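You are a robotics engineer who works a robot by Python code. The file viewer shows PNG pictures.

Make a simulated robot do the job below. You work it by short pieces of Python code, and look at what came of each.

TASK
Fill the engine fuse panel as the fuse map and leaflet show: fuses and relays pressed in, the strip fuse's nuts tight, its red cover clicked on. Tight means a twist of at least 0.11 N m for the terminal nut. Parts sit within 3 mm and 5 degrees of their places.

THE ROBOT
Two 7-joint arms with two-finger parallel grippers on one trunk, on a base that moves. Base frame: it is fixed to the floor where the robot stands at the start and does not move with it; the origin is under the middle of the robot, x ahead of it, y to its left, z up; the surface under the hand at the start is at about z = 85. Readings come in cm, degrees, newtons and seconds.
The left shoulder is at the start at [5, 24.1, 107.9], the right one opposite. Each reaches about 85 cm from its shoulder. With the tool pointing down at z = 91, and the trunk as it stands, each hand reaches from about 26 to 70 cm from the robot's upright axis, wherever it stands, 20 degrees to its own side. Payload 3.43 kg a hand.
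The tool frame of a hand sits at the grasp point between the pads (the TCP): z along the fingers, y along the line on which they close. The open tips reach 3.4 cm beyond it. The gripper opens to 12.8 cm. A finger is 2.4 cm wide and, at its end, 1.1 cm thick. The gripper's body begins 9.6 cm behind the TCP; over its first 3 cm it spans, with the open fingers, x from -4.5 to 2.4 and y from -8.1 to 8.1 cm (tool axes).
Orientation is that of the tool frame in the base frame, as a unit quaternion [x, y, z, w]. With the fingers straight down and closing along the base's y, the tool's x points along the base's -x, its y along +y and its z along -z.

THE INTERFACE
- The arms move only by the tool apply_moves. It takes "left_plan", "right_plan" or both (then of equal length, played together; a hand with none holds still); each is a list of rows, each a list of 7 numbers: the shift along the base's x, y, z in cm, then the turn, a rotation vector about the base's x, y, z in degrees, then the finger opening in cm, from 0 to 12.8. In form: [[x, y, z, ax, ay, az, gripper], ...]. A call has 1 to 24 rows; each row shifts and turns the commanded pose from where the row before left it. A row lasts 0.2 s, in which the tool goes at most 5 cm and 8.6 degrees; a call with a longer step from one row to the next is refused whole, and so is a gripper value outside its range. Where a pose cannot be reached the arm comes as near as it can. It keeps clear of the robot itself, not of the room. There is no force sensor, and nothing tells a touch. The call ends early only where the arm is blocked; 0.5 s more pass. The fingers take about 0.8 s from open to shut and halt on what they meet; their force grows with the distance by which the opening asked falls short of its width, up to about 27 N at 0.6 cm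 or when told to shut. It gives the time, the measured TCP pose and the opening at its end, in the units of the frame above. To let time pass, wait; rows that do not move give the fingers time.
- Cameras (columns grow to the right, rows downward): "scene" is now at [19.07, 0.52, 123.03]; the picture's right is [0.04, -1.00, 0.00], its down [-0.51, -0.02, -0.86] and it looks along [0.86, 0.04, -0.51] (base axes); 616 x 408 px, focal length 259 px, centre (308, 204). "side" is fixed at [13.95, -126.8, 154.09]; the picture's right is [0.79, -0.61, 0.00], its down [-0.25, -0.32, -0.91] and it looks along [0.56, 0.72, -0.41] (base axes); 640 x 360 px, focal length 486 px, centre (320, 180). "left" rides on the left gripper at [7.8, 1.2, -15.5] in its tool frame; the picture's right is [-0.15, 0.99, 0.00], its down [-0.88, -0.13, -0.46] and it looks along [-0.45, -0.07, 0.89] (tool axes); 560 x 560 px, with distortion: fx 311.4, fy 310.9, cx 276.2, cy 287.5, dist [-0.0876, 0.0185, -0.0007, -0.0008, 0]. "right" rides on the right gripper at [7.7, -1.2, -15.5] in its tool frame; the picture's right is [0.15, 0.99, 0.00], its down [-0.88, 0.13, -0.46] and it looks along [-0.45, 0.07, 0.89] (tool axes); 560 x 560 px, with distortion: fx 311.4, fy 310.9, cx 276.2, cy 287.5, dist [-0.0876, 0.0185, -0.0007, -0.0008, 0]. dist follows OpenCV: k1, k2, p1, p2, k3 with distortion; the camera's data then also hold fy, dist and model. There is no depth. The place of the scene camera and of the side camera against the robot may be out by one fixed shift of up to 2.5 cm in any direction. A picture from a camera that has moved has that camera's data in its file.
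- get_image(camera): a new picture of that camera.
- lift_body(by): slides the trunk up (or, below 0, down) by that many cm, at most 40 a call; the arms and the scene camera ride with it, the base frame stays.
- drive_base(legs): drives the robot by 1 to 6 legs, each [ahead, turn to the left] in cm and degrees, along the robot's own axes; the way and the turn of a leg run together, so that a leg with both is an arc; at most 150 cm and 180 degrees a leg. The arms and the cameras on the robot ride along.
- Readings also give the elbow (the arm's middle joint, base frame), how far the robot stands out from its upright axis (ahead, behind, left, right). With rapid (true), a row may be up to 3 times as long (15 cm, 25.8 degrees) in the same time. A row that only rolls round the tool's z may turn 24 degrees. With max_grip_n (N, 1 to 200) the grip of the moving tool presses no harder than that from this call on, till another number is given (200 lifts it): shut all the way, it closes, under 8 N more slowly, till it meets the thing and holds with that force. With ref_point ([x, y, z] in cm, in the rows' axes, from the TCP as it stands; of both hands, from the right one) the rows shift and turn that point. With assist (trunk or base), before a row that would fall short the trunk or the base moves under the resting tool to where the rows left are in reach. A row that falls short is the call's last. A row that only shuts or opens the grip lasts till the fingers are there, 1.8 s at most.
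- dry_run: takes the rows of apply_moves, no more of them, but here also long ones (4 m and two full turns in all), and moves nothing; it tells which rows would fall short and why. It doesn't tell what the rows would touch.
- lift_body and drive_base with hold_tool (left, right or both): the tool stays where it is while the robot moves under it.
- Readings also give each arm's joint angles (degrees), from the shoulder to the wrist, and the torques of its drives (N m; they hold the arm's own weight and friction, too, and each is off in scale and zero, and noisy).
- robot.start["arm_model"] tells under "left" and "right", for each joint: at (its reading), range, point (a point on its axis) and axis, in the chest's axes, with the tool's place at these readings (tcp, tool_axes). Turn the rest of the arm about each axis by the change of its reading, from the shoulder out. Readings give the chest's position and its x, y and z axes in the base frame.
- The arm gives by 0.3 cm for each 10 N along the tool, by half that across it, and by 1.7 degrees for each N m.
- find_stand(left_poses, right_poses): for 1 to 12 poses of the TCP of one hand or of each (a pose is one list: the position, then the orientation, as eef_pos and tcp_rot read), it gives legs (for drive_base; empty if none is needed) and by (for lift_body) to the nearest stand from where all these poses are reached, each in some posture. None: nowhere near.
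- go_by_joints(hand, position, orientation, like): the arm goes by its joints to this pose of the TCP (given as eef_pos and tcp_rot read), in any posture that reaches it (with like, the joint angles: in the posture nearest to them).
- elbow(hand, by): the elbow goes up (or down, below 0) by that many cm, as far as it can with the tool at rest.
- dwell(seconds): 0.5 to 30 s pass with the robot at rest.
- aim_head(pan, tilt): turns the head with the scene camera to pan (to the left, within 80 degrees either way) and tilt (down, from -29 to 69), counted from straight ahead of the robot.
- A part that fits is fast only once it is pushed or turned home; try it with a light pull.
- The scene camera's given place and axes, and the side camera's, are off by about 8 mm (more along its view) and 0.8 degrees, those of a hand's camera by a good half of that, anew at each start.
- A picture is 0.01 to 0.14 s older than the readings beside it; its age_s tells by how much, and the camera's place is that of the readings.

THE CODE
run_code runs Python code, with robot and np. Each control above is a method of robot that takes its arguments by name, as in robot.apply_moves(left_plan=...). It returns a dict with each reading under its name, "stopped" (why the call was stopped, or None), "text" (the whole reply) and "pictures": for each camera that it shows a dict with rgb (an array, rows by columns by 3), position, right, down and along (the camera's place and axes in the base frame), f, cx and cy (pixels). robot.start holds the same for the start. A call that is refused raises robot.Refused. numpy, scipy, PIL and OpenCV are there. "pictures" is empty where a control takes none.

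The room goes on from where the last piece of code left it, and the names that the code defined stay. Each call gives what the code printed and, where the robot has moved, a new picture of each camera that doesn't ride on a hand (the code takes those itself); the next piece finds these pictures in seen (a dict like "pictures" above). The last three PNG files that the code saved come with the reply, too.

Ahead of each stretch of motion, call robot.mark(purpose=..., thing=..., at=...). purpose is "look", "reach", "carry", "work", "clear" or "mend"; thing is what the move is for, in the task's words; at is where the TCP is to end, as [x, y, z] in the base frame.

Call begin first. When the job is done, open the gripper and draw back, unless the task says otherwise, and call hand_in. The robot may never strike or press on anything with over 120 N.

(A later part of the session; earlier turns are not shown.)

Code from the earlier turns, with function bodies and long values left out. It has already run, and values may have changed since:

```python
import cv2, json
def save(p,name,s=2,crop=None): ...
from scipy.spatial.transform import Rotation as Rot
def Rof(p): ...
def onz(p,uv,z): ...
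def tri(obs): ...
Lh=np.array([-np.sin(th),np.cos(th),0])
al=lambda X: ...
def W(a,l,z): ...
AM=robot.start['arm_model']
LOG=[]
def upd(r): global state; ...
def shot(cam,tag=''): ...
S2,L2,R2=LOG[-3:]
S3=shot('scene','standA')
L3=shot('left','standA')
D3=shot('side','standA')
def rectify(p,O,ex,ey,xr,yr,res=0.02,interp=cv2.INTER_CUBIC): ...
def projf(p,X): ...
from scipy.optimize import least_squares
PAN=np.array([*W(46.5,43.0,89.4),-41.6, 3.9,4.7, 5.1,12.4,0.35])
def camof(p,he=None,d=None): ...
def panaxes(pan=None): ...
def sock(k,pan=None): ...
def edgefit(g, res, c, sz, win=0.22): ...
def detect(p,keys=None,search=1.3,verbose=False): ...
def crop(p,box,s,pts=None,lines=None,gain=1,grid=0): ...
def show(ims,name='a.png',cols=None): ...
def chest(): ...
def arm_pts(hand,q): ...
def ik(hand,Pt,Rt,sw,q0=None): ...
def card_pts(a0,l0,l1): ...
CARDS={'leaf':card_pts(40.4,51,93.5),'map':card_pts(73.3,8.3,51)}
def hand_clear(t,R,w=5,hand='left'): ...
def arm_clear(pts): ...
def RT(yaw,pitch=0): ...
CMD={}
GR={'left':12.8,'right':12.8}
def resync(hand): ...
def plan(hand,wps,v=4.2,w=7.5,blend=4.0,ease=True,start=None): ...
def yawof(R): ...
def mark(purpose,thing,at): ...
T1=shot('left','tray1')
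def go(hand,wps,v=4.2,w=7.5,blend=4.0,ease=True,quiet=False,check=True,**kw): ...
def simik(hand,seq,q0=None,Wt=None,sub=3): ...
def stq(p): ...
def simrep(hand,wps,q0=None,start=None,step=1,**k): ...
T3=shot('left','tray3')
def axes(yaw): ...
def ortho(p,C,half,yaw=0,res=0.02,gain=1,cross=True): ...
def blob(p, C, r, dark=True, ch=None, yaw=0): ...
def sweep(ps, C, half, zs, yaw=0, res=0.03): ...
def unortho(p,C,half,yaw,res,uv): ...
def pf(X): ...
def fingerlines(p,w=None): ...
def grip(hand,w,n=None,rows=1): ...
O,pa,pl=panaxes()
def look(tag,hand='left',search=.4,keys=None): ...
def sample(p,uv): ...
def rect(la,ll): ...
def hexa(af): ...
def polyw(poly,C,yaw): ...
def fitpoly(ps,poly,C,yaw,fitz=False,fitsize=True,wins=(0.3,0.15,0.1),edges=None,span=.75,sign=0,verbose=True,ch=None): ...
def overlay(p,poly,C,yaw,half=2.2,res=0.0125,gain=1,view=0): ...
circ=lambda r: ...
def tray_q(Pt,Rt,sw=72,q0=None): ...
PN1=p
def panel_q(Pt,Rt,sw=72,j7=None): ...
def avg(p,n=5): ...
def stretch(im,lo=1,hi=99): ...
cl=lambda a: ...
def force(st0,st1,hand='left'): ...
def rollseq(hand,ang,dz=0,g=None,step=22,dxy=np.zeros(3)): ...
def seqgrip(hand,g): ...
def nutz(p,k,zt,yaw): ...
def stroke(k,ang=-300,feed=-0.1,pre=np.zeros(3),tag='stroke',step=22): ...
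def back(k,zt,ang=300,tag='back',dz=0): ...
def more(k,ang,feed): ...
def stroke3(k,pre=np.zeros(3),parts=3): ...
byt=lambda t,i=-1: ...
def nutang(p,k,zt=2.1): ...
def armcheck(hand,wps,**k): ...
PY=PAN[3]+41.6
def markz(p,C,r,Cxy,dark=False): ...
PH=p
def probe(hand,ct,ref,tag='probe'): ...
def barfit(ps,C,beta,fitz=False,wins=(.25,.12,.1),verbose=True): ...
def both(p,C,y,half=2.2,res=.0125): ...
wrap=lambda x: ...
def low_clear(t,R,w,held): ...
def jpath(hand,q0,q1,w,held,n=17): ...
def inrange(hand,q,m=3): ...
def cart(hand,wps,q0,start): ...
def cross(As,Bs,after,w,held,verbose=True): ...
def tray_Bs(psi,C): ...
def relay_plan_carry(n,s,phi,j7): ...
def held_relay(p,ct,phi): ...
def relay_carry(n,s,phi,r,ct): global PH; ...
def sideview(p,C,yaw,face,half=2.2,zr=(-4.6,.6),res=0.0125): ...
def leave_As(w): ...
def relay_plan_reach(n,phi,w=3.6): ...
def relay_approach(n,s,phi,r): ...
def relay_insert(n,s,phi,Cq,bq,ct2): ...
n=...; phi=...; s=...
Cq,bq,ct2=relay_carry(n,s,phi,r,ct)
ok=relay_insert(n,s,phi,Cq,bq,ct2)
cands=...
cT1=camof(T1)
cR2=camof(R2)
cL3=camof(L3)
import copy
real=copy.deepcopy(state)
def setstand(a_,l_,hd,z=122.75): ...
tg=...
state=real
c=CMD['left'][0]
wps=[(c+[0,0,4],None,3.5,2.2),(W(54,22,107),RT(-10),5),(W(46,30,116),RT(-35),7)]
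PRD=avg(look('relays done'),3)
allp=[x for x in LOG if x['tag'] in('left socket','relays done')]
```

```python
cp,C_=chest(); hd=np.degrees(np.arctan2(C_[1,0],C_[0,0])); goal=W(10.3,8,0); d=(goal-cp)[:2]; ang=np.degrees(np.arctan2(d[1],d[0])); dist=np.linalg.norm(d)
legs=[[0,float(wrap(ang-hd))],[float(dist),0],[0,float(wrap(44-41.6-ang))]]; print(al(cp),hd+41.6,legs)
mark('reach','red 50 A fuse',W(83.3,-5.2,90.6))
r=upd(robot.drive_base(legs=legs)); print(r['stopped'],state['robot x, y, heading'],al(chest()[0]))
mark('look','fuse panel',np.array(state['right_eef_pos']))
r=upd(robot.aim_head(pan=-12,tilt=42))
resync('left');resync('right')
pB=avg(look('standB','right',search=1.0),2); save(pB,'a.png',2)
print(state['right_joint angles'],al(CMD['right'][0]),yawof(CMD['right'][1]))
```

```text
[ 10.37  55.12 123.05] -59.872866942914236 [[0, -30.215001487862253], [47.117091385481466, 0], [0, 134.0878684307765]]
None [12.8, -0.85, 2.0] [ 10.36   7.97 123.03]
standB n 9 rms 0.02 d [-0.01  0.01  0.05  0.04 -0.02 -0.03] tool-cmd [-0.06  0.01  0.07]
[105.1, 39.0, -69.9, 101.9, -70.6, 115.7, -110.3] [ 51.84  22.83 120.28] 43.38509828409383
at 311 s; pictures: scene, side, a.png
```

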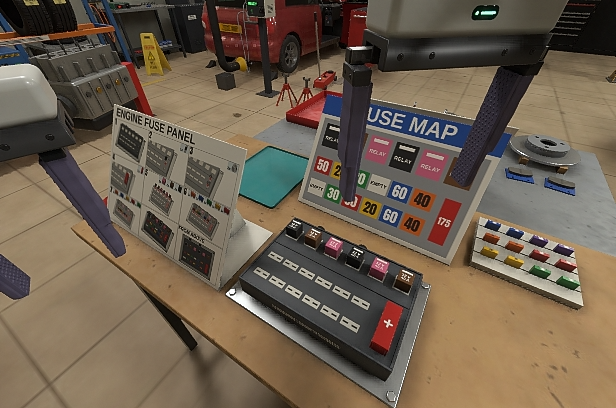

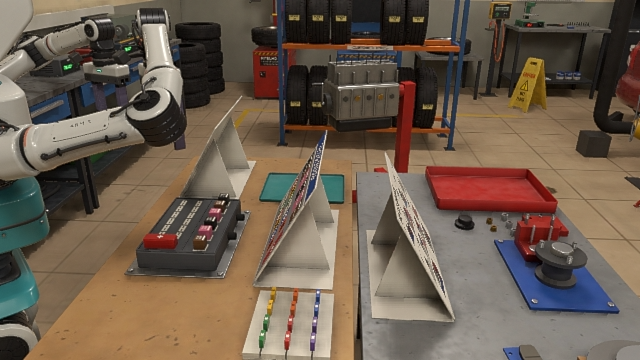

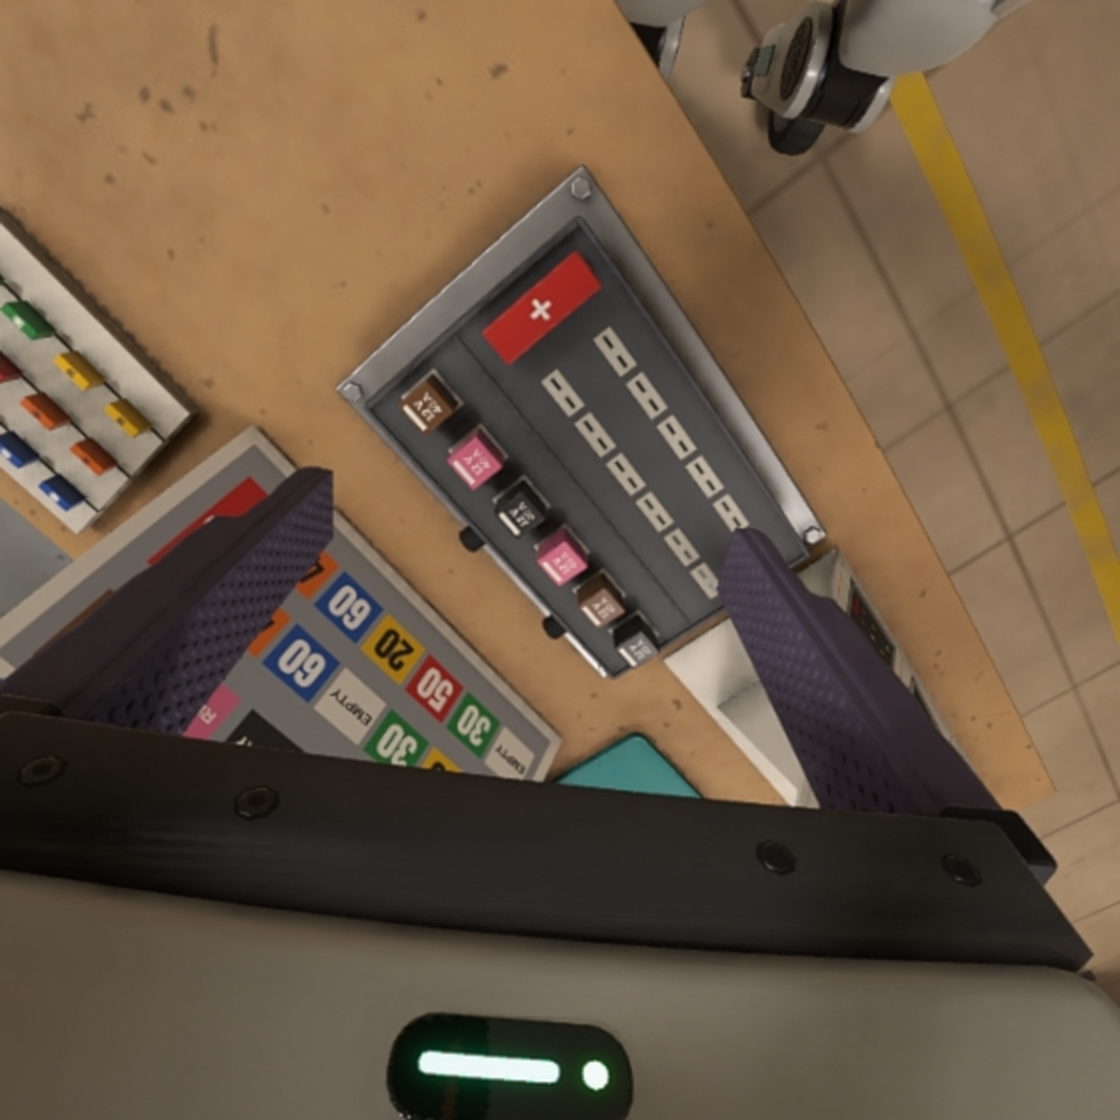

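```python
SB=shot('scene','standB'); avg(SB,3)
show([ortho(pB,W(83,0,88.5),(9,9),0,0.025,gain=1.3),crop(SB,(460,205,595,315),6.5)])
print(sweep([pB,T1],W(78.6,4.2,88.5),(1.2,.4),np.arange(87,90,.05)),sweep([pB,T1],W(78.6,-.4,88.5),(1.2,.4),np.arange(87,90,.05)))
for u,v in [((99,206),(113,337.5))]:
    X,e=tri([(camof(pB),u),(cT1,v)]);print(al(X),e)
```

```text
(87.0, 0.979) (87.0, 0.96)
[75.79  7.43 85.79] [1.8, 1.4]
at 311 s; pictures: a.png
```

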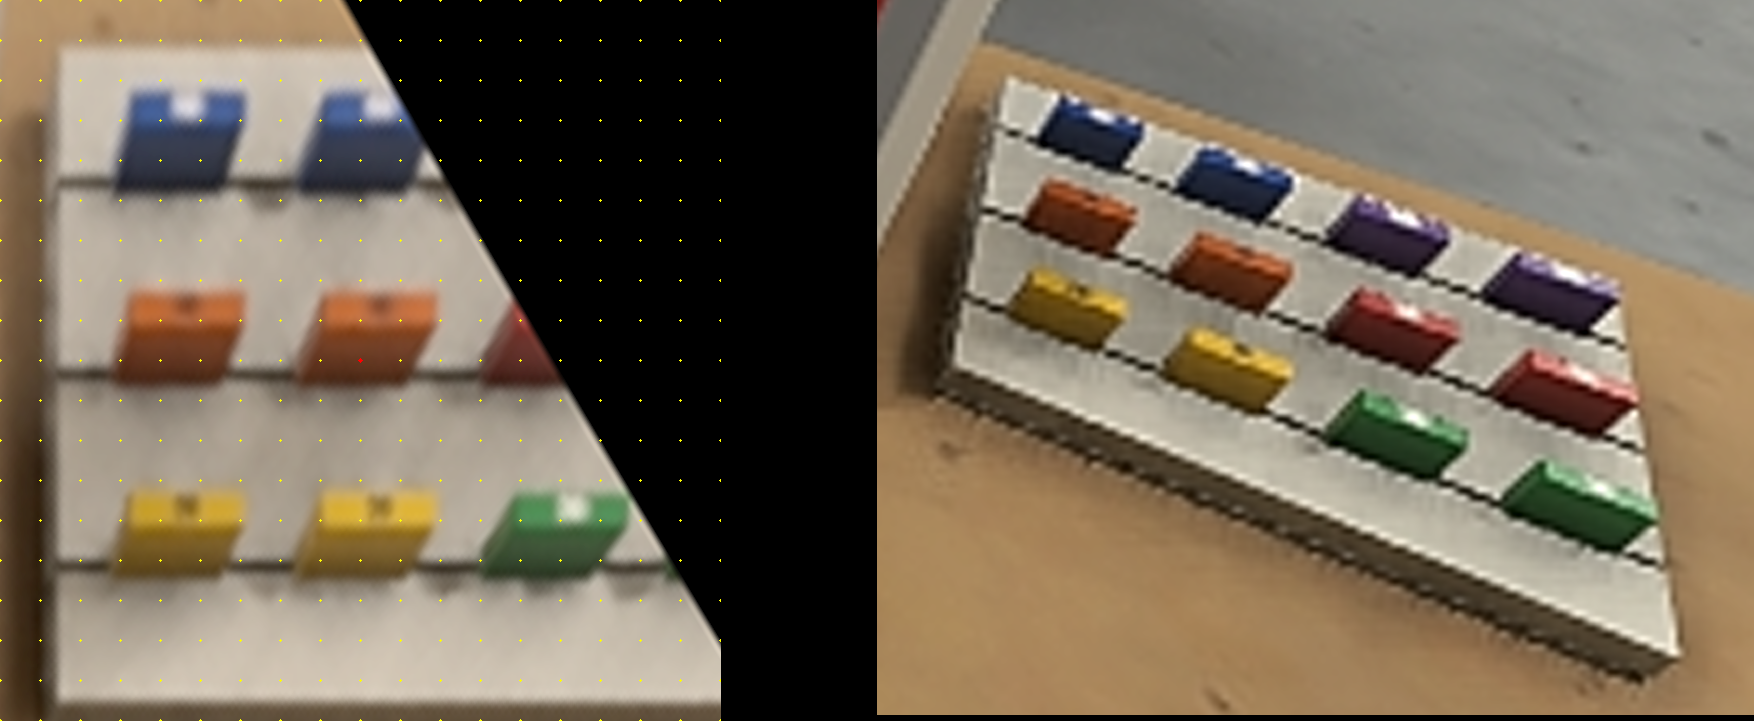

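```python
GR['right']=12.8
wps=[(W(72,-3,108),RT(-55),5),(W(84,-5.3,97.5),RT(-90),2.4)]
simrep('right',wps,step=3,blend=8)
mark('reach','red 50 A fuse',W(84,-5.3,90.6))
go('right',wps,blend=8)
K1=avg(shot('right','rack1'),3); save(K1,'a.png',2)
```

```text
[ 52.6   21.85 119.82] 40 [ 105.   41.  -70.  103.  -71.  116. -108.] [ 60.8  -3.7 129.9] clear 23.3 28.7
[ 57.15  16.02 117.04] 17 [100.  55. -69. 109. -74. 116. -95.] [ 61.1 -10.5 127.2] clear 25.0 30.5
[ 61.71  10.18 114.27] -5 [ 93.  67. -64. 110. -78. 116. -85.] [ 59.8 -16.7 124.5] clear 21.1 31.4
[ 66.26   4.35 111.49] -27 [ 75.  76. -50. 108. -85. 116. -77.] [ 57.7 -21.3 122. ] clear 14.1 28.2
[ 70.98  -0.93 108.44] -49 [ 70.  84. -52. 101. -88. 108. -70.] [ 55.4 -24.8 122.5] clear 11.7 24.5
[ 77.65  -4.08 103.06] -71 [ 66.  82. -56.  86. -94. 100. -62.] [ 55.8 -24.2 121.6] clear 9.7 18.9
[84.  -5.3 97.5] -90 [  65.   73.  -58.   66. -100.   94.  -56.] [ 58.  -20.3 119.4] clear 4.7 14.3
t=316.1 right at [83.94 -5.29 97.51] yaw -90.0 err [-0.06  0.01  0.01] [ 0.1  -0.28  0.03] w 2.96 q [  96.   75. -103.   66.  -86.   84.  -56.] elb [ 57.8 -20.4 124. ] stop None
at 316 s; pictures: scene, side, a.png
```

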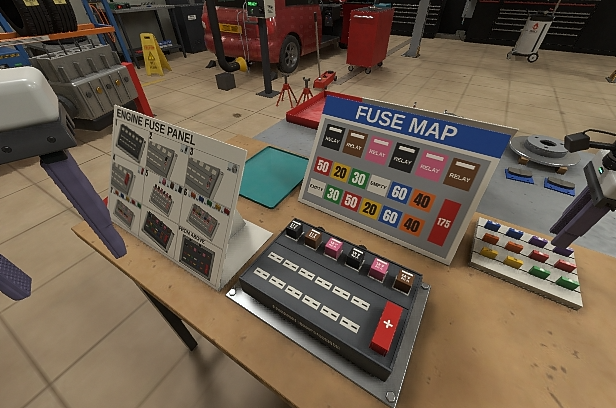

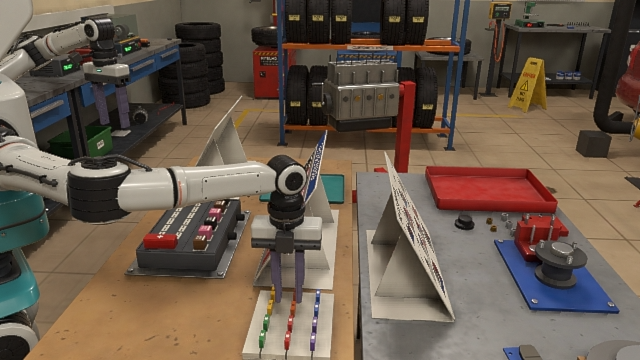

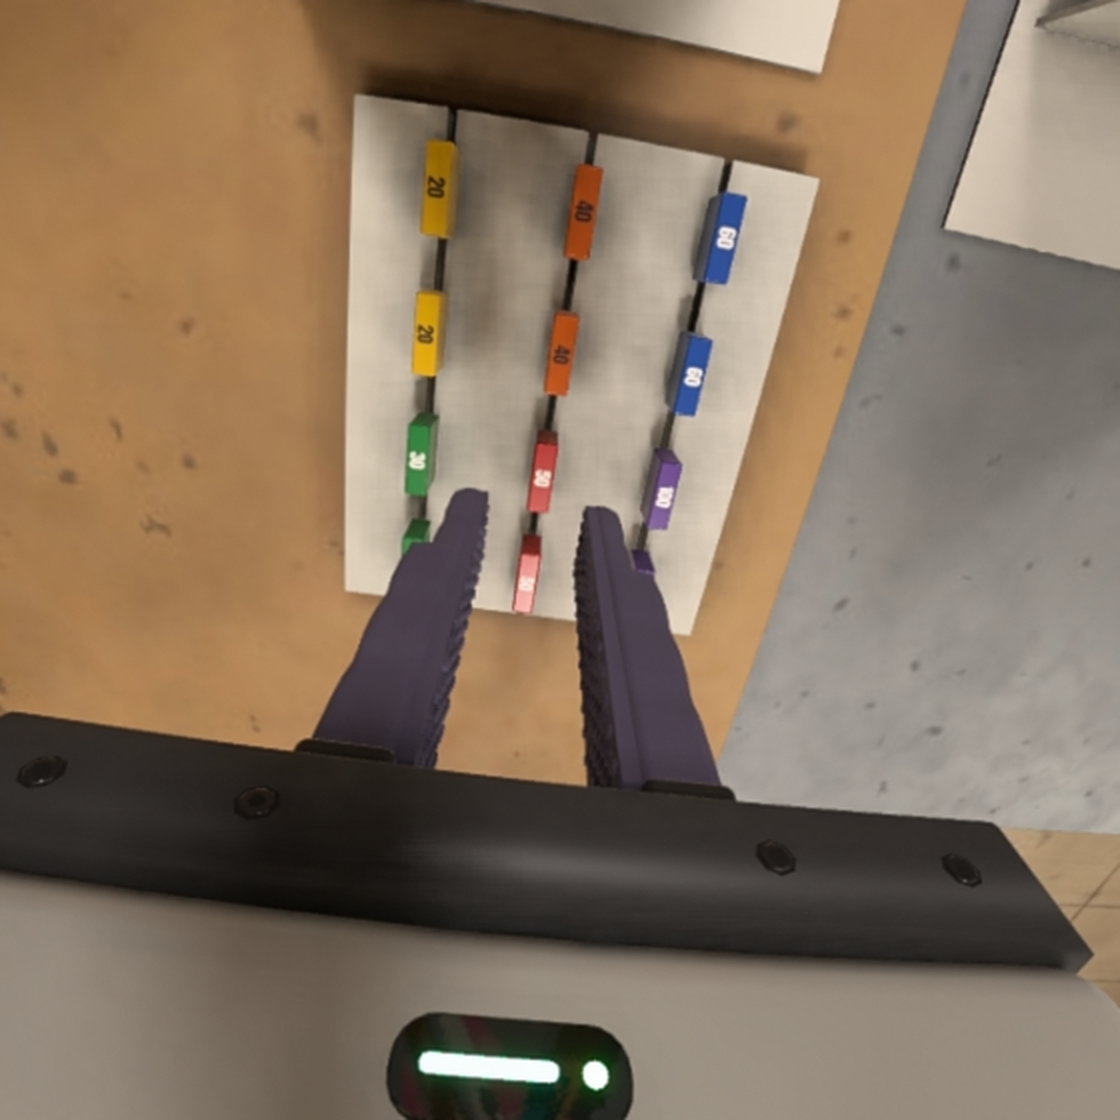

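```python
cK=camof(K1); cB=camof(pB)
txt={'y1':((218,93.5),(79.25,4.35)),'y2':((212.7,167),(79.25,-.45)),'g1':((208.3,230),(79.25,-5.3)),'o1':((291.7,105.3),(84.3,4.35)),'o2':((281.3,176.8),(84.3,-.45)),'b1':((364,118.7),(89.3,4.35))}
T_={}
for k,(u,(a_,l_)) in txt.items():
    dark=k[0] in 'yo'; C0=W(a_,l_,88.5)
    X,e=tri([(cK,u),(cB,projf(cB,C0))]); T_[k]=X; print(k,al(X),e)
print('rack corner',al(tri([(cK,(177.7,47)),(cB,projf(cB,W(83+9-703*.025,9-57*.025,88.5)))])[0]),al(tri([(cK,(410,88.7)),(cB,projf(cB,W(83+9-45*.025,9-59*.025,88.5)))])[0]))
show([ortho(K1,W(83.5,-2.5,89.1),(10,7.5),0,0.0167,gain=1.2)])
```

```text
y1 [79.19  4.4  88.6 ] [0.4, 0.2]
y2 [79.19 -0.41 88.59] [0.1, 0.1]
g1 [79.16 -5.22 88.63] [0.2, 0.1]
o1 [84.21  4.41 88.62] [0.4, 0.2]
o2 [84.25 -0.4  88.57] [0.4, 0.2]
b1 [89.33  4.39 88.5 ] [0.7, 0.3]
rack corner [75.72  7.17 86.35] [92.7   7.14 86.59]
at 316 s; pictures: a.png
```

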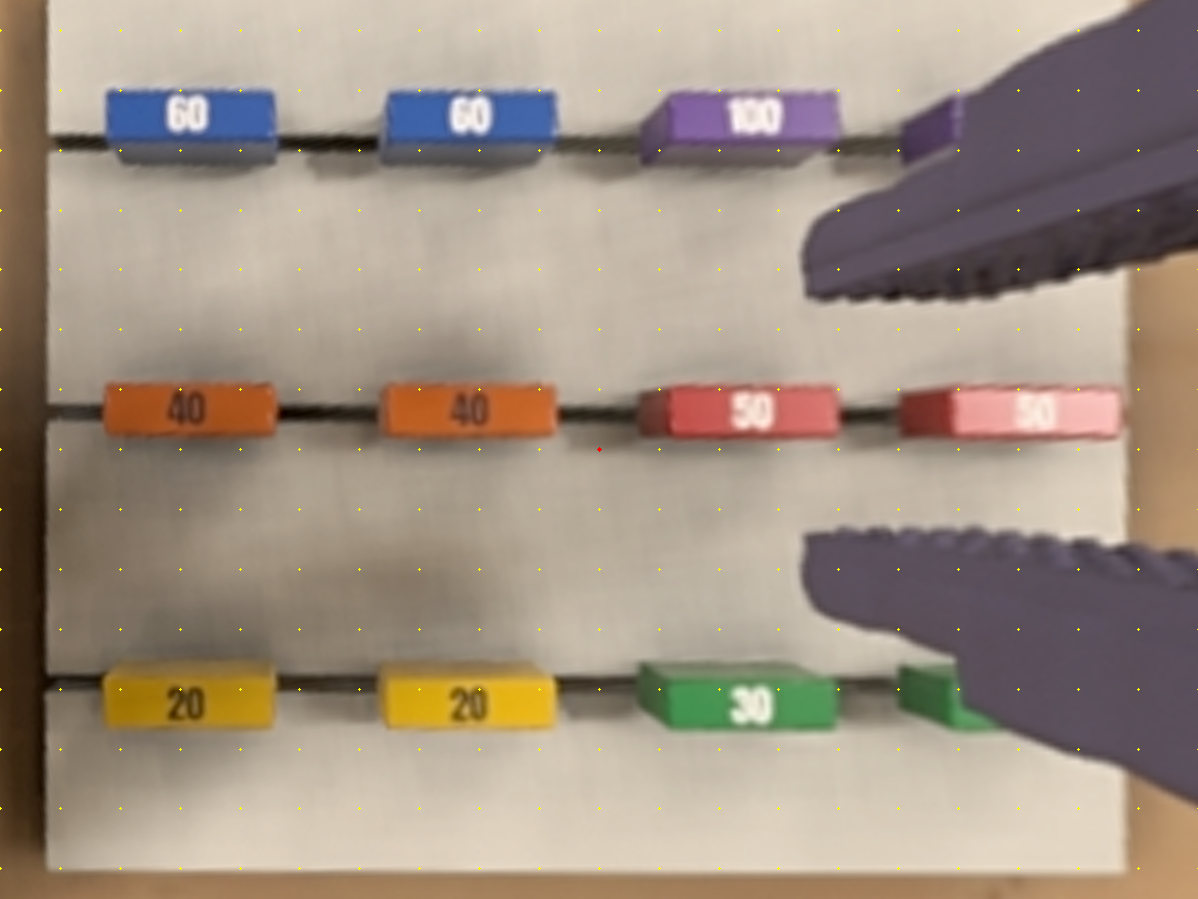

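```python
FZ=88.6; FR=rect(0.89,2.92)
FUS={}
for k,(i,j) in dict(y1=(0,0),y2=(0,1),g1=(0,2),o1=(1,0),o2=(1,1),r1=(1,2),r2=(1,3),b1=(2,0),b2=(2,1)).items():
    C,y=fitpoly([K1],FR,W(79.2+5.02*i,4.4-4.8*j,FZ),0.2,wins=(.15,.1),verbose=False,fitsize=True); FUS[k]=C; print(k,al(C),round(y,1))
FUS['g2']=FUS['g1']+FUS['r2']-FUS['r1']
def fpose(Ctop,yaw,tau,depth=1.95):
    """tool pose that holds a fuse whose top centre is Ctop; tau: lean of the wrist away from the camera side"""
    R=RT(yaw-90,-tau); grasp=Ctop-[0,0,3.55-depth-1.2*np.sin(np.radians(tau))*.6]   # where the tips' middle is to be
    return grasp-R[:,2]*3.55+ (0 if tau==0 else -Lh*0-axes(yaw)[1]*(-0.55*np.tan(np.radians(tau)))),R
for k in FUS:
    o=[]
    for tau in(0,8,15,22,26):
        t,R=fpose(FUS[k],0.2,tau); o.append('%.1f'%min(hand_clear(t+[0,0,dz],R,2.4,'right') for dz in(0,3,6,9)))
    print(k,o)
t,R=fpose(FUS['r1'],0.2,0); print(al(t))
go('right',[(t+[0,0,2.8],R,2.2,2.5),(t,None,None,1.5)],blend=1)
p=avg(shot('right','r1 pre'),3); q=camof(p)
Cq,yq=fitpoly([p],FR,FUS['r1'],0.2,wins=(.2,.12,.1)); print(q['R'].T@(Cq-q['t']))
show([crop(p,(225,205,315,315),8,gain=1.3,lines=fingerlines(p)+[projf(q,cl(polyw(FR,Cq,yq)))])])
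```

```text
y1 [79.19  4.38 88.6 ] -0.6
y2 [79.16 -0.42 88.6 ] -0.0
g1 [79.15 -5.19 88.6 ] -0.3
o1 [84.2   4.37 88.6 ] -0.2
o2 [84.17 -0.41 88.6 ] -1.0
r1 [84.2  -5.26 88.6 ] 0.0
r2 [ 84.14 -10.04  88.6 ] -0.2
b1 [89.22  4.37 88.6 ] 0.0
b2 [89.21 -0.43 88.6 ] -0.0
y1 ['2.4', '2.9', '3.5', '4.4', '4.7']
y2 ['2.5', '3.8', '5.6', '7.7', '8.9']
g1 ['4.9', '7.4', '9.7', '12.0', '13.3']
o1 ['0.0', '0.0', '0.0', '1.7', '3.1']
o2 ['0.0', '1.9', '4.2', '6.5', '7.9']
r1 ['4.4', '6.8', '9.0', '11.4', '12.7']
r2 ['9.1', '11.5', '13.8', '16.1', '17.5']
b1 ['0.0', '0.0', '0.0', '1.7', '3.1']
b2 ['0.0', '1.9', '4.2', '6.5', '7.9']
g2 ['9.4', '11.9', '14.2', '16.6', '17.9']
[84.2  -5.26 90.55]
t=317.7 right at [84.18 -5.28 90.65] yaw -90.1 err [-0.02 -0.02  0.1 ] [-0.06  0.12 -0.27] w 2.23 q [  87.   72. -104.   62.  -83.   74.  -57.] elb [ 58.8 -19.4 122.1] stop None
fit [84.2  -5.28 88.6 ] yaw 0.1 grow -0.081 med res 0.009 36
[-0.02  0.04  2.1 ]
at 318 s; pictures: scene, side, a.png
```

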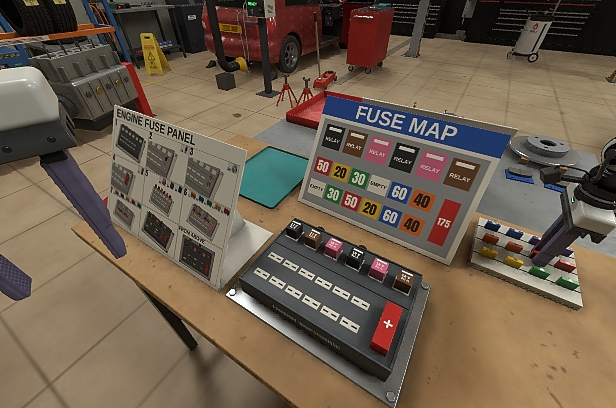

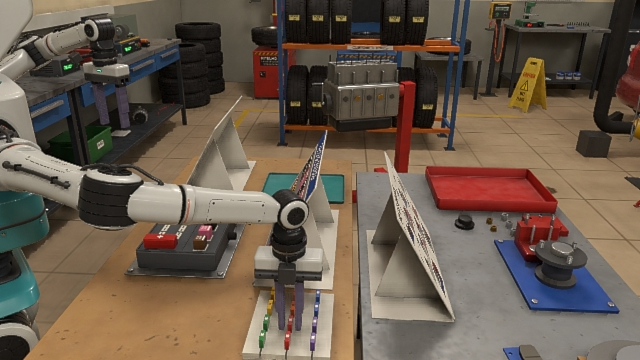

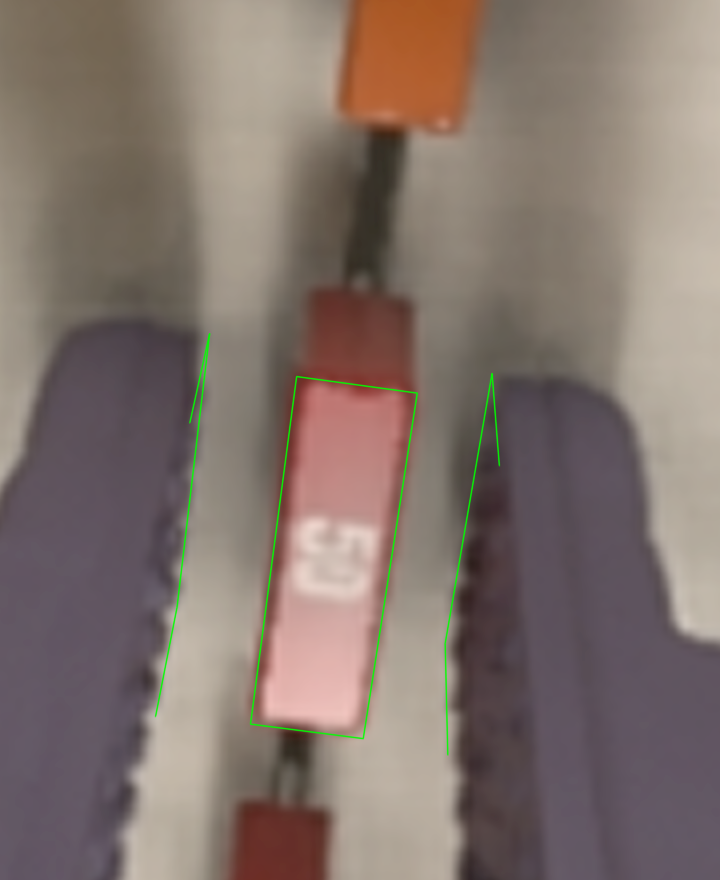

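```python
for s_ in ['M0','M1','M2','F1','F2']:
    o=[]
    for tau in(0,8,12,15,22):
        t,R=fpose(sock(s_)+[0,0,2.2],PY,tau); o.append('%.1f'%min(hand_clear(t+[0,0,dz],R,2.4,'right') for dz in(-.3,1,3,6,9)))
    print(s_,o)
for tau in(0,15,24):
    t,R=fpose(FUS['r1'],0,tau)
    print(tau,'top centre in tool',R.T@(FUS['r1']-t),'tip corners',[al(t+R@[sx,0,3.55]-FUS['r1']) for sx in(-1.2,1.2)])
```

```text
M0 ['0.4', '0.9', '1.4', '1.8', '3.7']
M1 ['0.4', '2.6', '4.0', '4.9', '7.3']
M2 ['3.9', '6.4', '7.7', '8.7', '11.0']
F1 ['4.2', '5.6', '6.5', '7.2', '9.2']
F2 ['5.7', '8.0', '9.2', '10.1', '12.4']
0 top centre in tool [0.   0.   1.95] tip corners [array([-0. , -1.2, -1.6]), array([ 0. ,  1.2, -1.6])]
15 top centre in tool [ 0.22 -0.    2.15] tip corners [array([-0.  , -1.01, -1.72]), array([ 0.  ,  1.31, -1.1 ])]
24 top centre in tool [0.31 0.   2.26] tip corners [array([-0.  , -0.85, -1.8 ]), array([-0.  ,  1.34, -0.82])]
at 318 s; pictures: none, as the robot has not moved
```

```python
RY=-0.2
t,R=fpose(Cq,RY,18)
go('right',[(t+[0,0,-.08],R,2.2)])
p=avg(shot('right','r1 pre2'),3); q=camof(p); PP=p
Cq,yq=fitpoly([p],FR,Cq,RY,wins=(.2,.12,.1)); ct=q['R'].T@(Cq-q['t']); print(ct)
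Rrel=q['R'].T   # fuse upright in tool frame at the grip
grip('right',0,200)
mark('carry','red 50 A fuse',fpose(sock('M0')+[0,0,2.2],PY,18)[0])
c=CMD['right'][0]
go('right',[(c+[0,0,3.5],None,0,1.5)])
p=avg(shot('right','r1 held'),3); q=camof(p)
Cq2,yq2=fitpoly([p],FR,q['t']+q['R']@ct,RY,wins=(.15,.1),fitsize=False); print(q['R'].T@(Cq2-q['t']))
show([crop(PP,(225,205,315,315),7,gain=1.3,lines=[projf(camof(PP),cl(polyw(FR,Cq,yq)))]),crop(p,(225,205,315,315),7,gain=1.3,lines=[projf(q,cl(polyw(FR,Cq2,yq2)))])])
```

```text
t=319.0 right at [84.16 -6.23 90.61] yaw -90.4 err [-0.04 -0.04  0.09] [-0.17 -0.14 -0.24] w 2.23 q [  81.   79. -100.   60.  -64.   67.  -73.] elb [ 57.  -22.8 121.4] stop None
fit [84.16 -5.2  88.6 ] yaw 0.3 grow -0.003 med res 0.006 30
[0.34 0.   2.23]
grip 0.78 t 319.7 None
t=321.4 right at [84.19 -6.14 94.01] yaw -90.4 err [-0.01  0.05 -0.01] [-0.18 -0.11 -0.23] w 0.78 q [ 84.  81. -97.  62. -68.  72. -70.] elb [ 56.4 -23.4 122.5] stop None
fit [84.15 -5.09 92.  ] yaw -0.6 grow 0.000 med res 0.017 30
[0.36 0.   2.24]
at 321 s; pictures: scene, side, a.png
```

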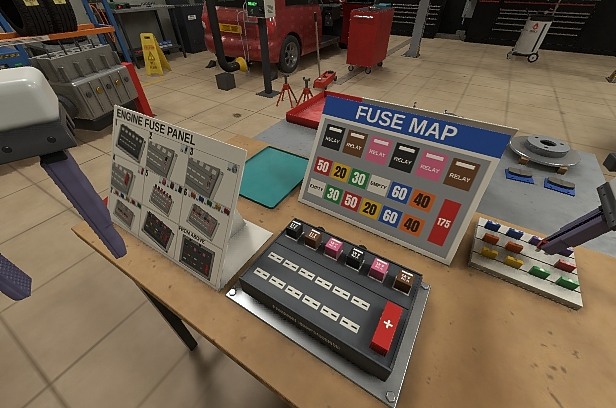

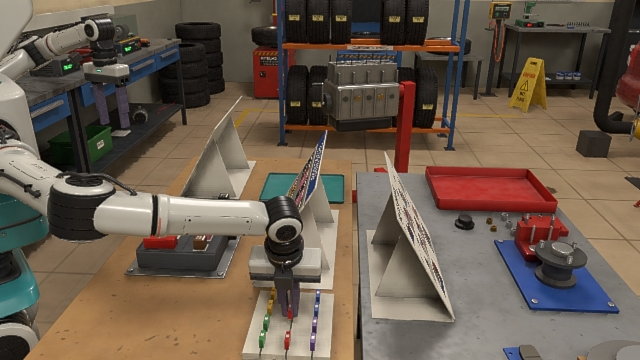

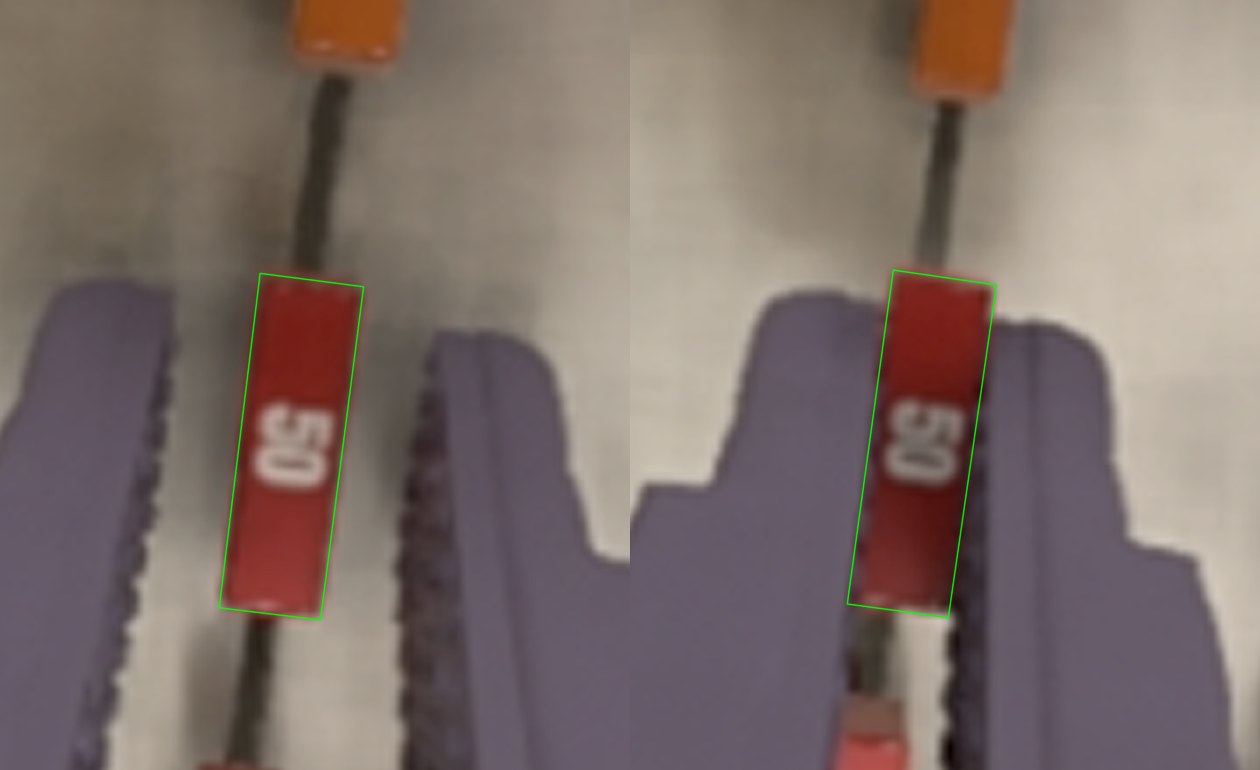

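```python
def fuse_held(p,ct,verbose=True):
    q=camof(p); Cq,yq=fitpoly([p],FR,q['t']+q['R']@ct,yawof(q['R'])+90,wins=(.15,.1),fitsize=False,verbose=False)
    c2=q['R'].T@(Cq-q['t']); return Cq,c2
def fuse_carry(name,s,tau,ct,lift=0):
    global PH
    S_=sock(s); R=RT(PY-90,-tau); hov=S_+[0,0,4.25]-R@ct; c=CMD['right'][0]; g=al(c); h_=al(hov)
    wps=([(c+[0,0,lift],None,0,1.6)] if lift else [])+[(c+[0,0,lift+2.5],None,0,3),(W(66,min(g[1],-2),101),R,0),(W(h_[0]+1,max(h_[1]-7,16),101.5),R,0),(hov+[0,0,3],None,0),(hov,None,0,2.2)]
    seq=plan('right',wps,blend=6); Q=simik('right',seq,sub=1)
    hc=min(hand_clear(p_,R_,1,'right') for p_,R_,_ in seq); ac=min(arm_clear(arm_pts('right',q_)[2]) for q_ in Q); print('rows',len(seq),'clear %.1f %.1f'%(hc,ac))
    assert hc>1.2 and ac>2
    go('right',wps,blend=6)
    p=avg(look(name+' over socket','right'),2); q=camof(p); PH=p
    Cq,ct2=fuse_held(p,ct); print('in tool',ct2,'vs socket',pf(Cq)-pf(S_),'yaw %.2f'%wrap(yawof(q['R'])+90-PY))
    im=crop(p,(205,185,335,335),5,gain=1.3,lines=[projf(q,cl(polyw(FR,Cq,PY))),projf(q,cl(polyw(rect(1.45,3.3),S_,PY)))])
    return Cq,ct2,im
ct=q['R'].T@(Cq2-q['t'])
Cq,ct2,im=fuse_carry('r1','M0',18,ct); show([im]); save(PH,'b.png',1.6)
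```

```text
rows 20 clear 3.5 13.4
t=325.9 right at [50.92 42.41 96.57] yaw -89.6 err [-0.02  0.12  0.06] [ 0.06 -0.04  0.09] w 0.78 q [ 89.  24. -97.  90. -97.  66.  21.] elb [ 58.9   6.3 122.8] stop None
r1 over socket n 2 rms 0.06 d [-0.03 -0.08 -0.02 -0.02  0.01 -0.06] tool-cmd [-0.07  0.04  0.01]
in tool [0.31 0.   2.22] vs socket [-0.06 -0.01  4.26] yaw 0.06
at 326 s; pictures: scene, side, a.png, b.png
```

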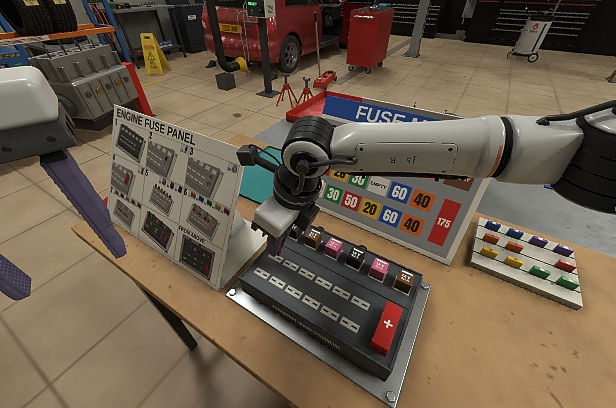

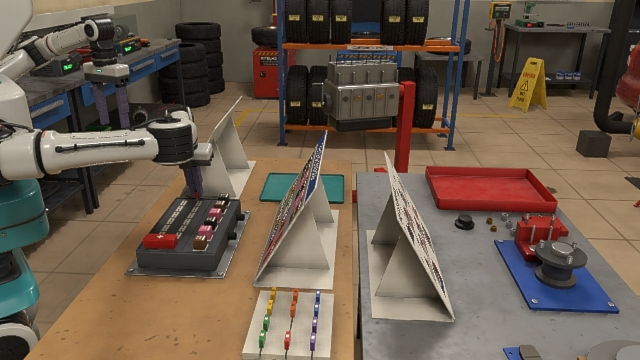

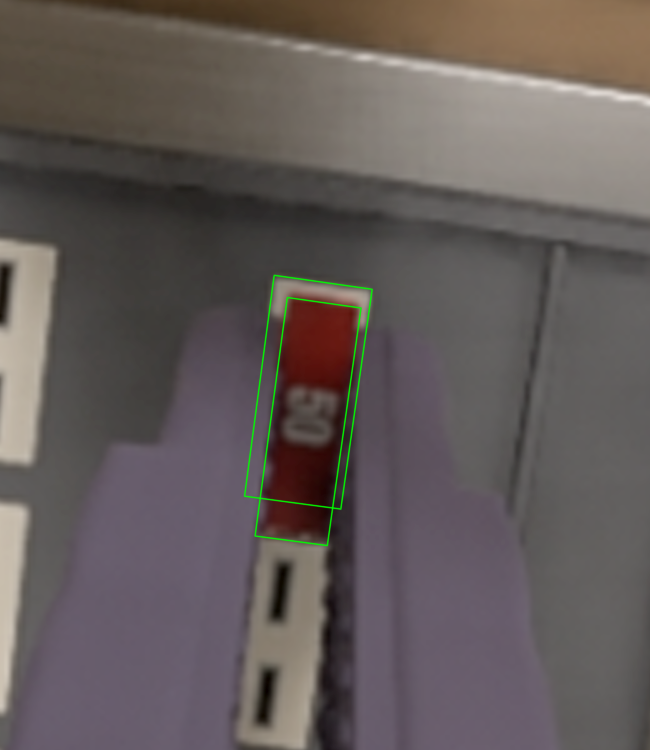

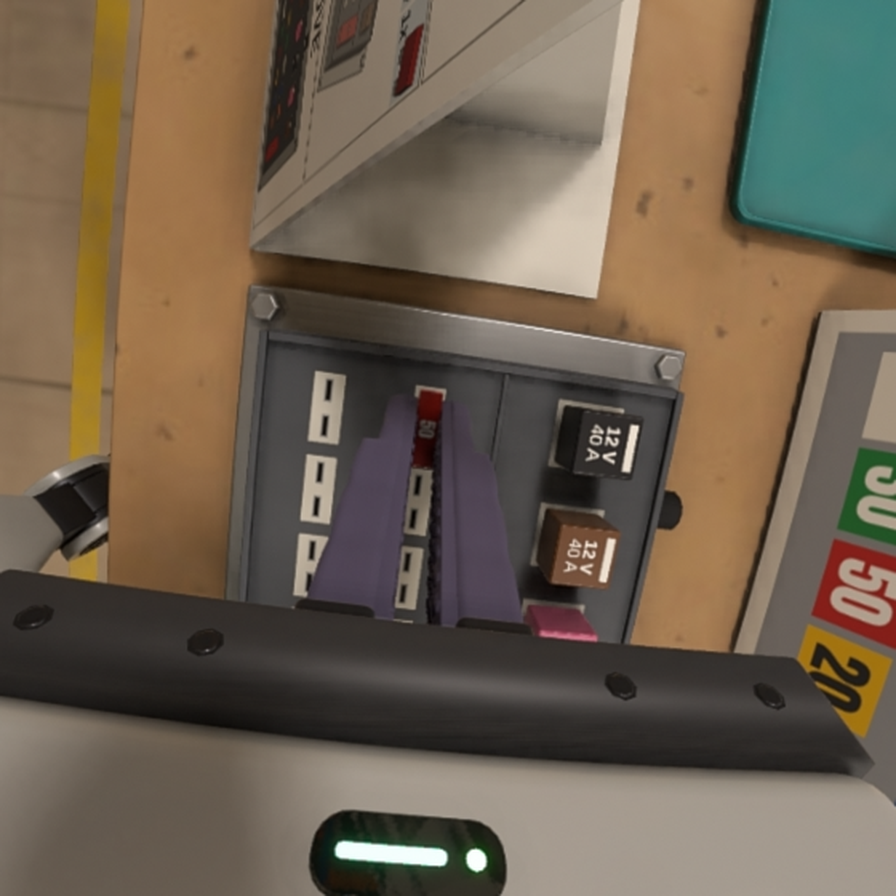

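```python
_sock0=sock
LM={'B%d'%i:_sock0('R%d'%i)+pa*1.0+[0,0,2.88] for i in range(6)}
def sock(k,pan=None): return LM[k] if k[0]=='B' else _sock0(k,pan)
def detect_bars(p,search=.3):
    q=camof(p); O,a,l=panaxes(); res=0.02; out={}
    for k,X in LM.items():
        c=(X-q['position'])@Rof(q)
        if c[2]<3 or np.hypot(c[0],c[1])/c[2]>1.2: continue
        uv=projf(q,X)
        if uv.min()<20 or uv.max()>540: continue
        mx,my=1.3+search+.1,.45+search+.1
        g=rectify(q,X,-l,-a,(-mx,mx),(-my,my),res).astype(np.float32)[...,1]
        T=np.zeros((int(.8/res)+1,int(2.4/res)+1),np.float32); b=int(.2/res); T[b:-b,b:-b]=1
        M=cv2.matchTemplate(g,T,cv2.TM_CCOEFF_NORMED); _,mv,_,ml=cv2.minMaxLoc(M)
        if mv<.8: continue
        e=edgefit(g,res,np.array([ml[0]+(T.shape[1]-1)/2,ml[1]+(T.shape[0]-1)/2]),(2.0,.4),win=.14)
        if e is None or np.abs(e[1]-[2.0,.42]).max()>.12 or e[2]<25: continue
        out[k]=projf(q,X-l*(-mx+e[0][0]*res)-a*(-my+e[0][1]*res))
    return out
ref=[x for x in LOG if x['tag'] in('left socket','relays done','standB') or x['tag'].endswith('over socket')]
ref=[x for x in ref if len(x.get('obs',{}))>=5]
ob={x['id']:detect_bars(x) for x in ref}
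for k in LM:
    o=[(camof(x),ob[x['id']][k]) for x in ref if k in ob[x['id']] and not (x['tag'].endswith('over socket') and np.linalg.norm((camof(x)['t']-LM[k])[:2])<2.5)]
    if len(o)>=2:
        X,e=tri(o); print(k,pf(X)-pf(LM[k]),e)
        if len(o)>=3 and np.linalg.norm(X-LM[k])<.15: LM[k]=X
def locate(p,search=.4):
    detect(p,search=search); p['obs'].update(detect_bars(p)); ks=list(p['obs'])
    if len(ks)>=2:
        sg=np.array([.25 if k[0]=='B' else .08 for k in ks])[:,None]; Xs=np.array([sock(k) for k in ks]); U=np.array([p['obs'][k] for k in ks])
        f=lambda d:np.concatenate([d[:3]/.06,d[3:]/.08,((projf(camof(p,d=d),Xs)-U)/sg).ravel()])
        s=least_squares(f,np.zeros(6),loss='soft_l1',f_scale=2); p['d']=s.x; p['rms']=np.sqrt(np.mean(s.fun[6:]**2))
    return p
locate(PH); print(list(PH['obs']),PH['d'],PH['rms'])
q=camof(PH); ctm=np.array([0.345,0.0,2.23]); print(pf(q['t']+q['R']@ctm)-pf(sock('M0')))
```

```text
B0 [-0.01 -0.02 -0.05] [0.1, 0.0, 0.2, 0.1, 0.1, 0.1, 0.1]
B1 [-0.02 -0.02 -0.05] [0.2, 0.1, 0.1, 0.2, 0.2, 0.1]
B2 [-0.02 -0.01 -0.02] [0.1, 0.1, 0.1, 0.1, 0.1]
B3 [-0.02 -0.02 -0.05] [0.1, 0.1, 0.1, 0.1, 0.0]
B4 [-0.03  0.   -0.04] [0.1, 0.1, 0.0, 0.1]
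B5 [-0.01  0.01 -0.06] [0.0, 0.0]
['F0', 'F1', 'B0', 'B1'] [-0.04 -0.08 -0.03 -0.02 -0.01 -0.12] 0.43563766292776723
[-0.07  0.01  4.26]
at 326 s; pictures: none, as the robot has not moved
```

```python
def look(tag,hand='left',search=.4,keys=None):
    p=locate(shot(hand,tag),search); print(tag,'n',len(p['obs']),'rms %.2f'%p.get('rms',-1),'d',p.get('d'),'tool-cmd',al(camof(p)['t']-CMD[hand][0])); return p
def probe(hand,ct,ref,tag='probe'):
    p=locate(shot(hand,tag)); q=camof(p); X=q['t']+q['R']@ct; p['top']=pf(X)-pf(ref); p['F']=force(PH['st'],p['st'],hand)[0]
    print('cmd top %.2f'%((CMD[hand][0]+CMD[hand][1]@ct)[2]-PAN[2]),'top',p['top'],'F',p['F'],'w',state[hand+'_width'],'n',len(p['obs'])); return p
S_=sock('M0'); ct2=ctm; X=q['t']+q['R']@ct2
mark('work','red 50 A fuse',fpose(S_+[0,0,2.2],PY,18)[0])
c=CMD['right'][0]+(S_-X)*[1,1,0]; Rc=CMD['right'][1]
at=lambda z:np.array([c[0],c[1],PAN[2]+z-(Rc@ct2)[2]])
go('right',[(c-[0,0,.3],None,None,.3),(at(3.05),None,None,.4)],blend=.1,check=False,quiet=True)
p=probe('right',ct2,S_)
if p['top'][2]<3.3:
    for z in(2.55,2.1,1.7,1.3):
        go('right',[(at(z),None,None,.3)],check=False,quiet=True); p=probe('right',ct2,S_)
        if p['F'][2]>20: break
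avg(p,2); print(fuse_held(p,ct2)[1])
show([crop(p,(205,185,335,335),5,gain=1.3),crop(shot('scene'),(250,215,320,285),10)])
```

```text
cmd top 3.05 top [0.02 0.02 3.16] F [ 0.23 -1.75  1.52] w 0.78 n 4
cmd top 2.55 top [-0.03 -0.01  2.84] F [-1.22 -3.35  5.63] w 0.78 n 4
cmd top 2.10 top [-0.03 -0.02  2.57] F [-0.86 -1.53  7.29] w 0.78 n 4
cmd top 1.70 top [-0.03 -0.02  2.2 ] F [-0.31 -3.91  9.59] w 0.78 n 4
cmd top 1.30 top [-0.03 -0.02  2.01] F [-0.5  -5.18 12.96] w 0.78 n 4
[0.5  0.   2.28]
at 331 s; pictures: scene, side, a.png
```

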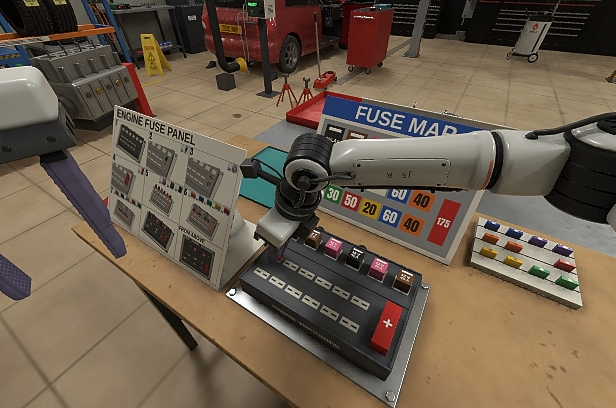

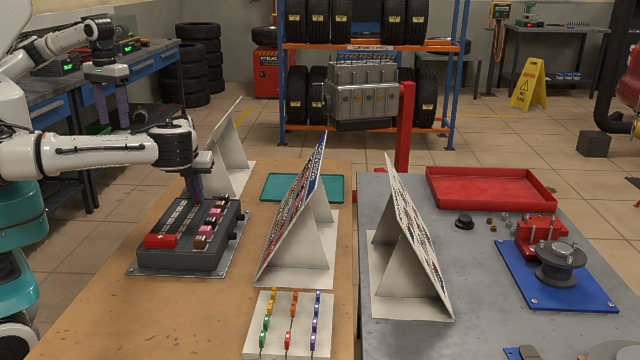

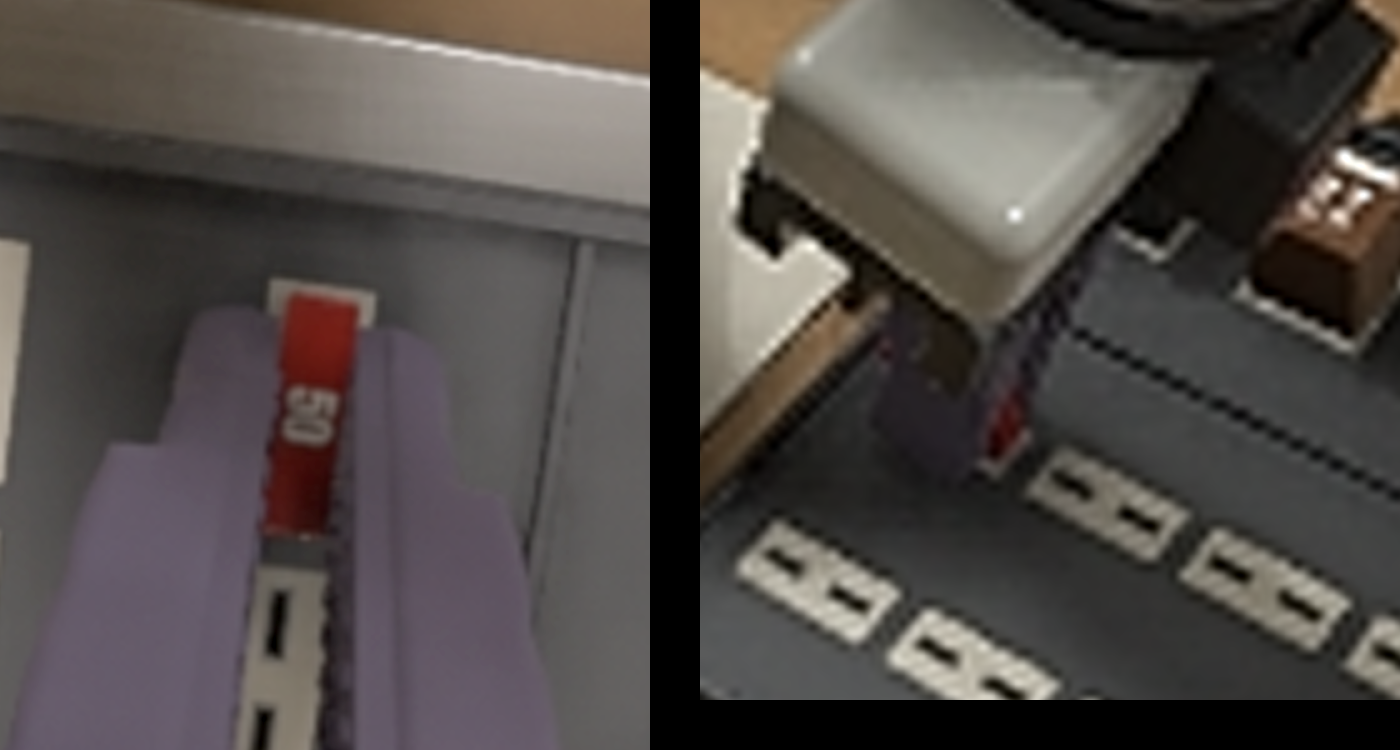

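```python
go('right',[(at(0.85),None,None,.3)],check=False,quiet=True); p=probe('right',ct2,S_); z=p['top'][2]
go('right',[(at(z+0.27),None,None,.5)],check=False,quiet=True); p=probe('right',ct2,S_)
avg(p,2)
show([crop(PH,(245,225,295,305),8,gain=1.3),crop(p,(245,225,295,305),8,gain=1.3)])
```

```text
cmd top 0.85 top [-0.03 -0.02  2.01] F [-1.78 -8.27 19.3 ] w 0.78 n 4
cmd top 2.28 top [-0.03 -0.    2.01] F [-0.15  0.73 -4.65] w 0.78 n 4
at 332 s; pictures: scene, side, a.png
```

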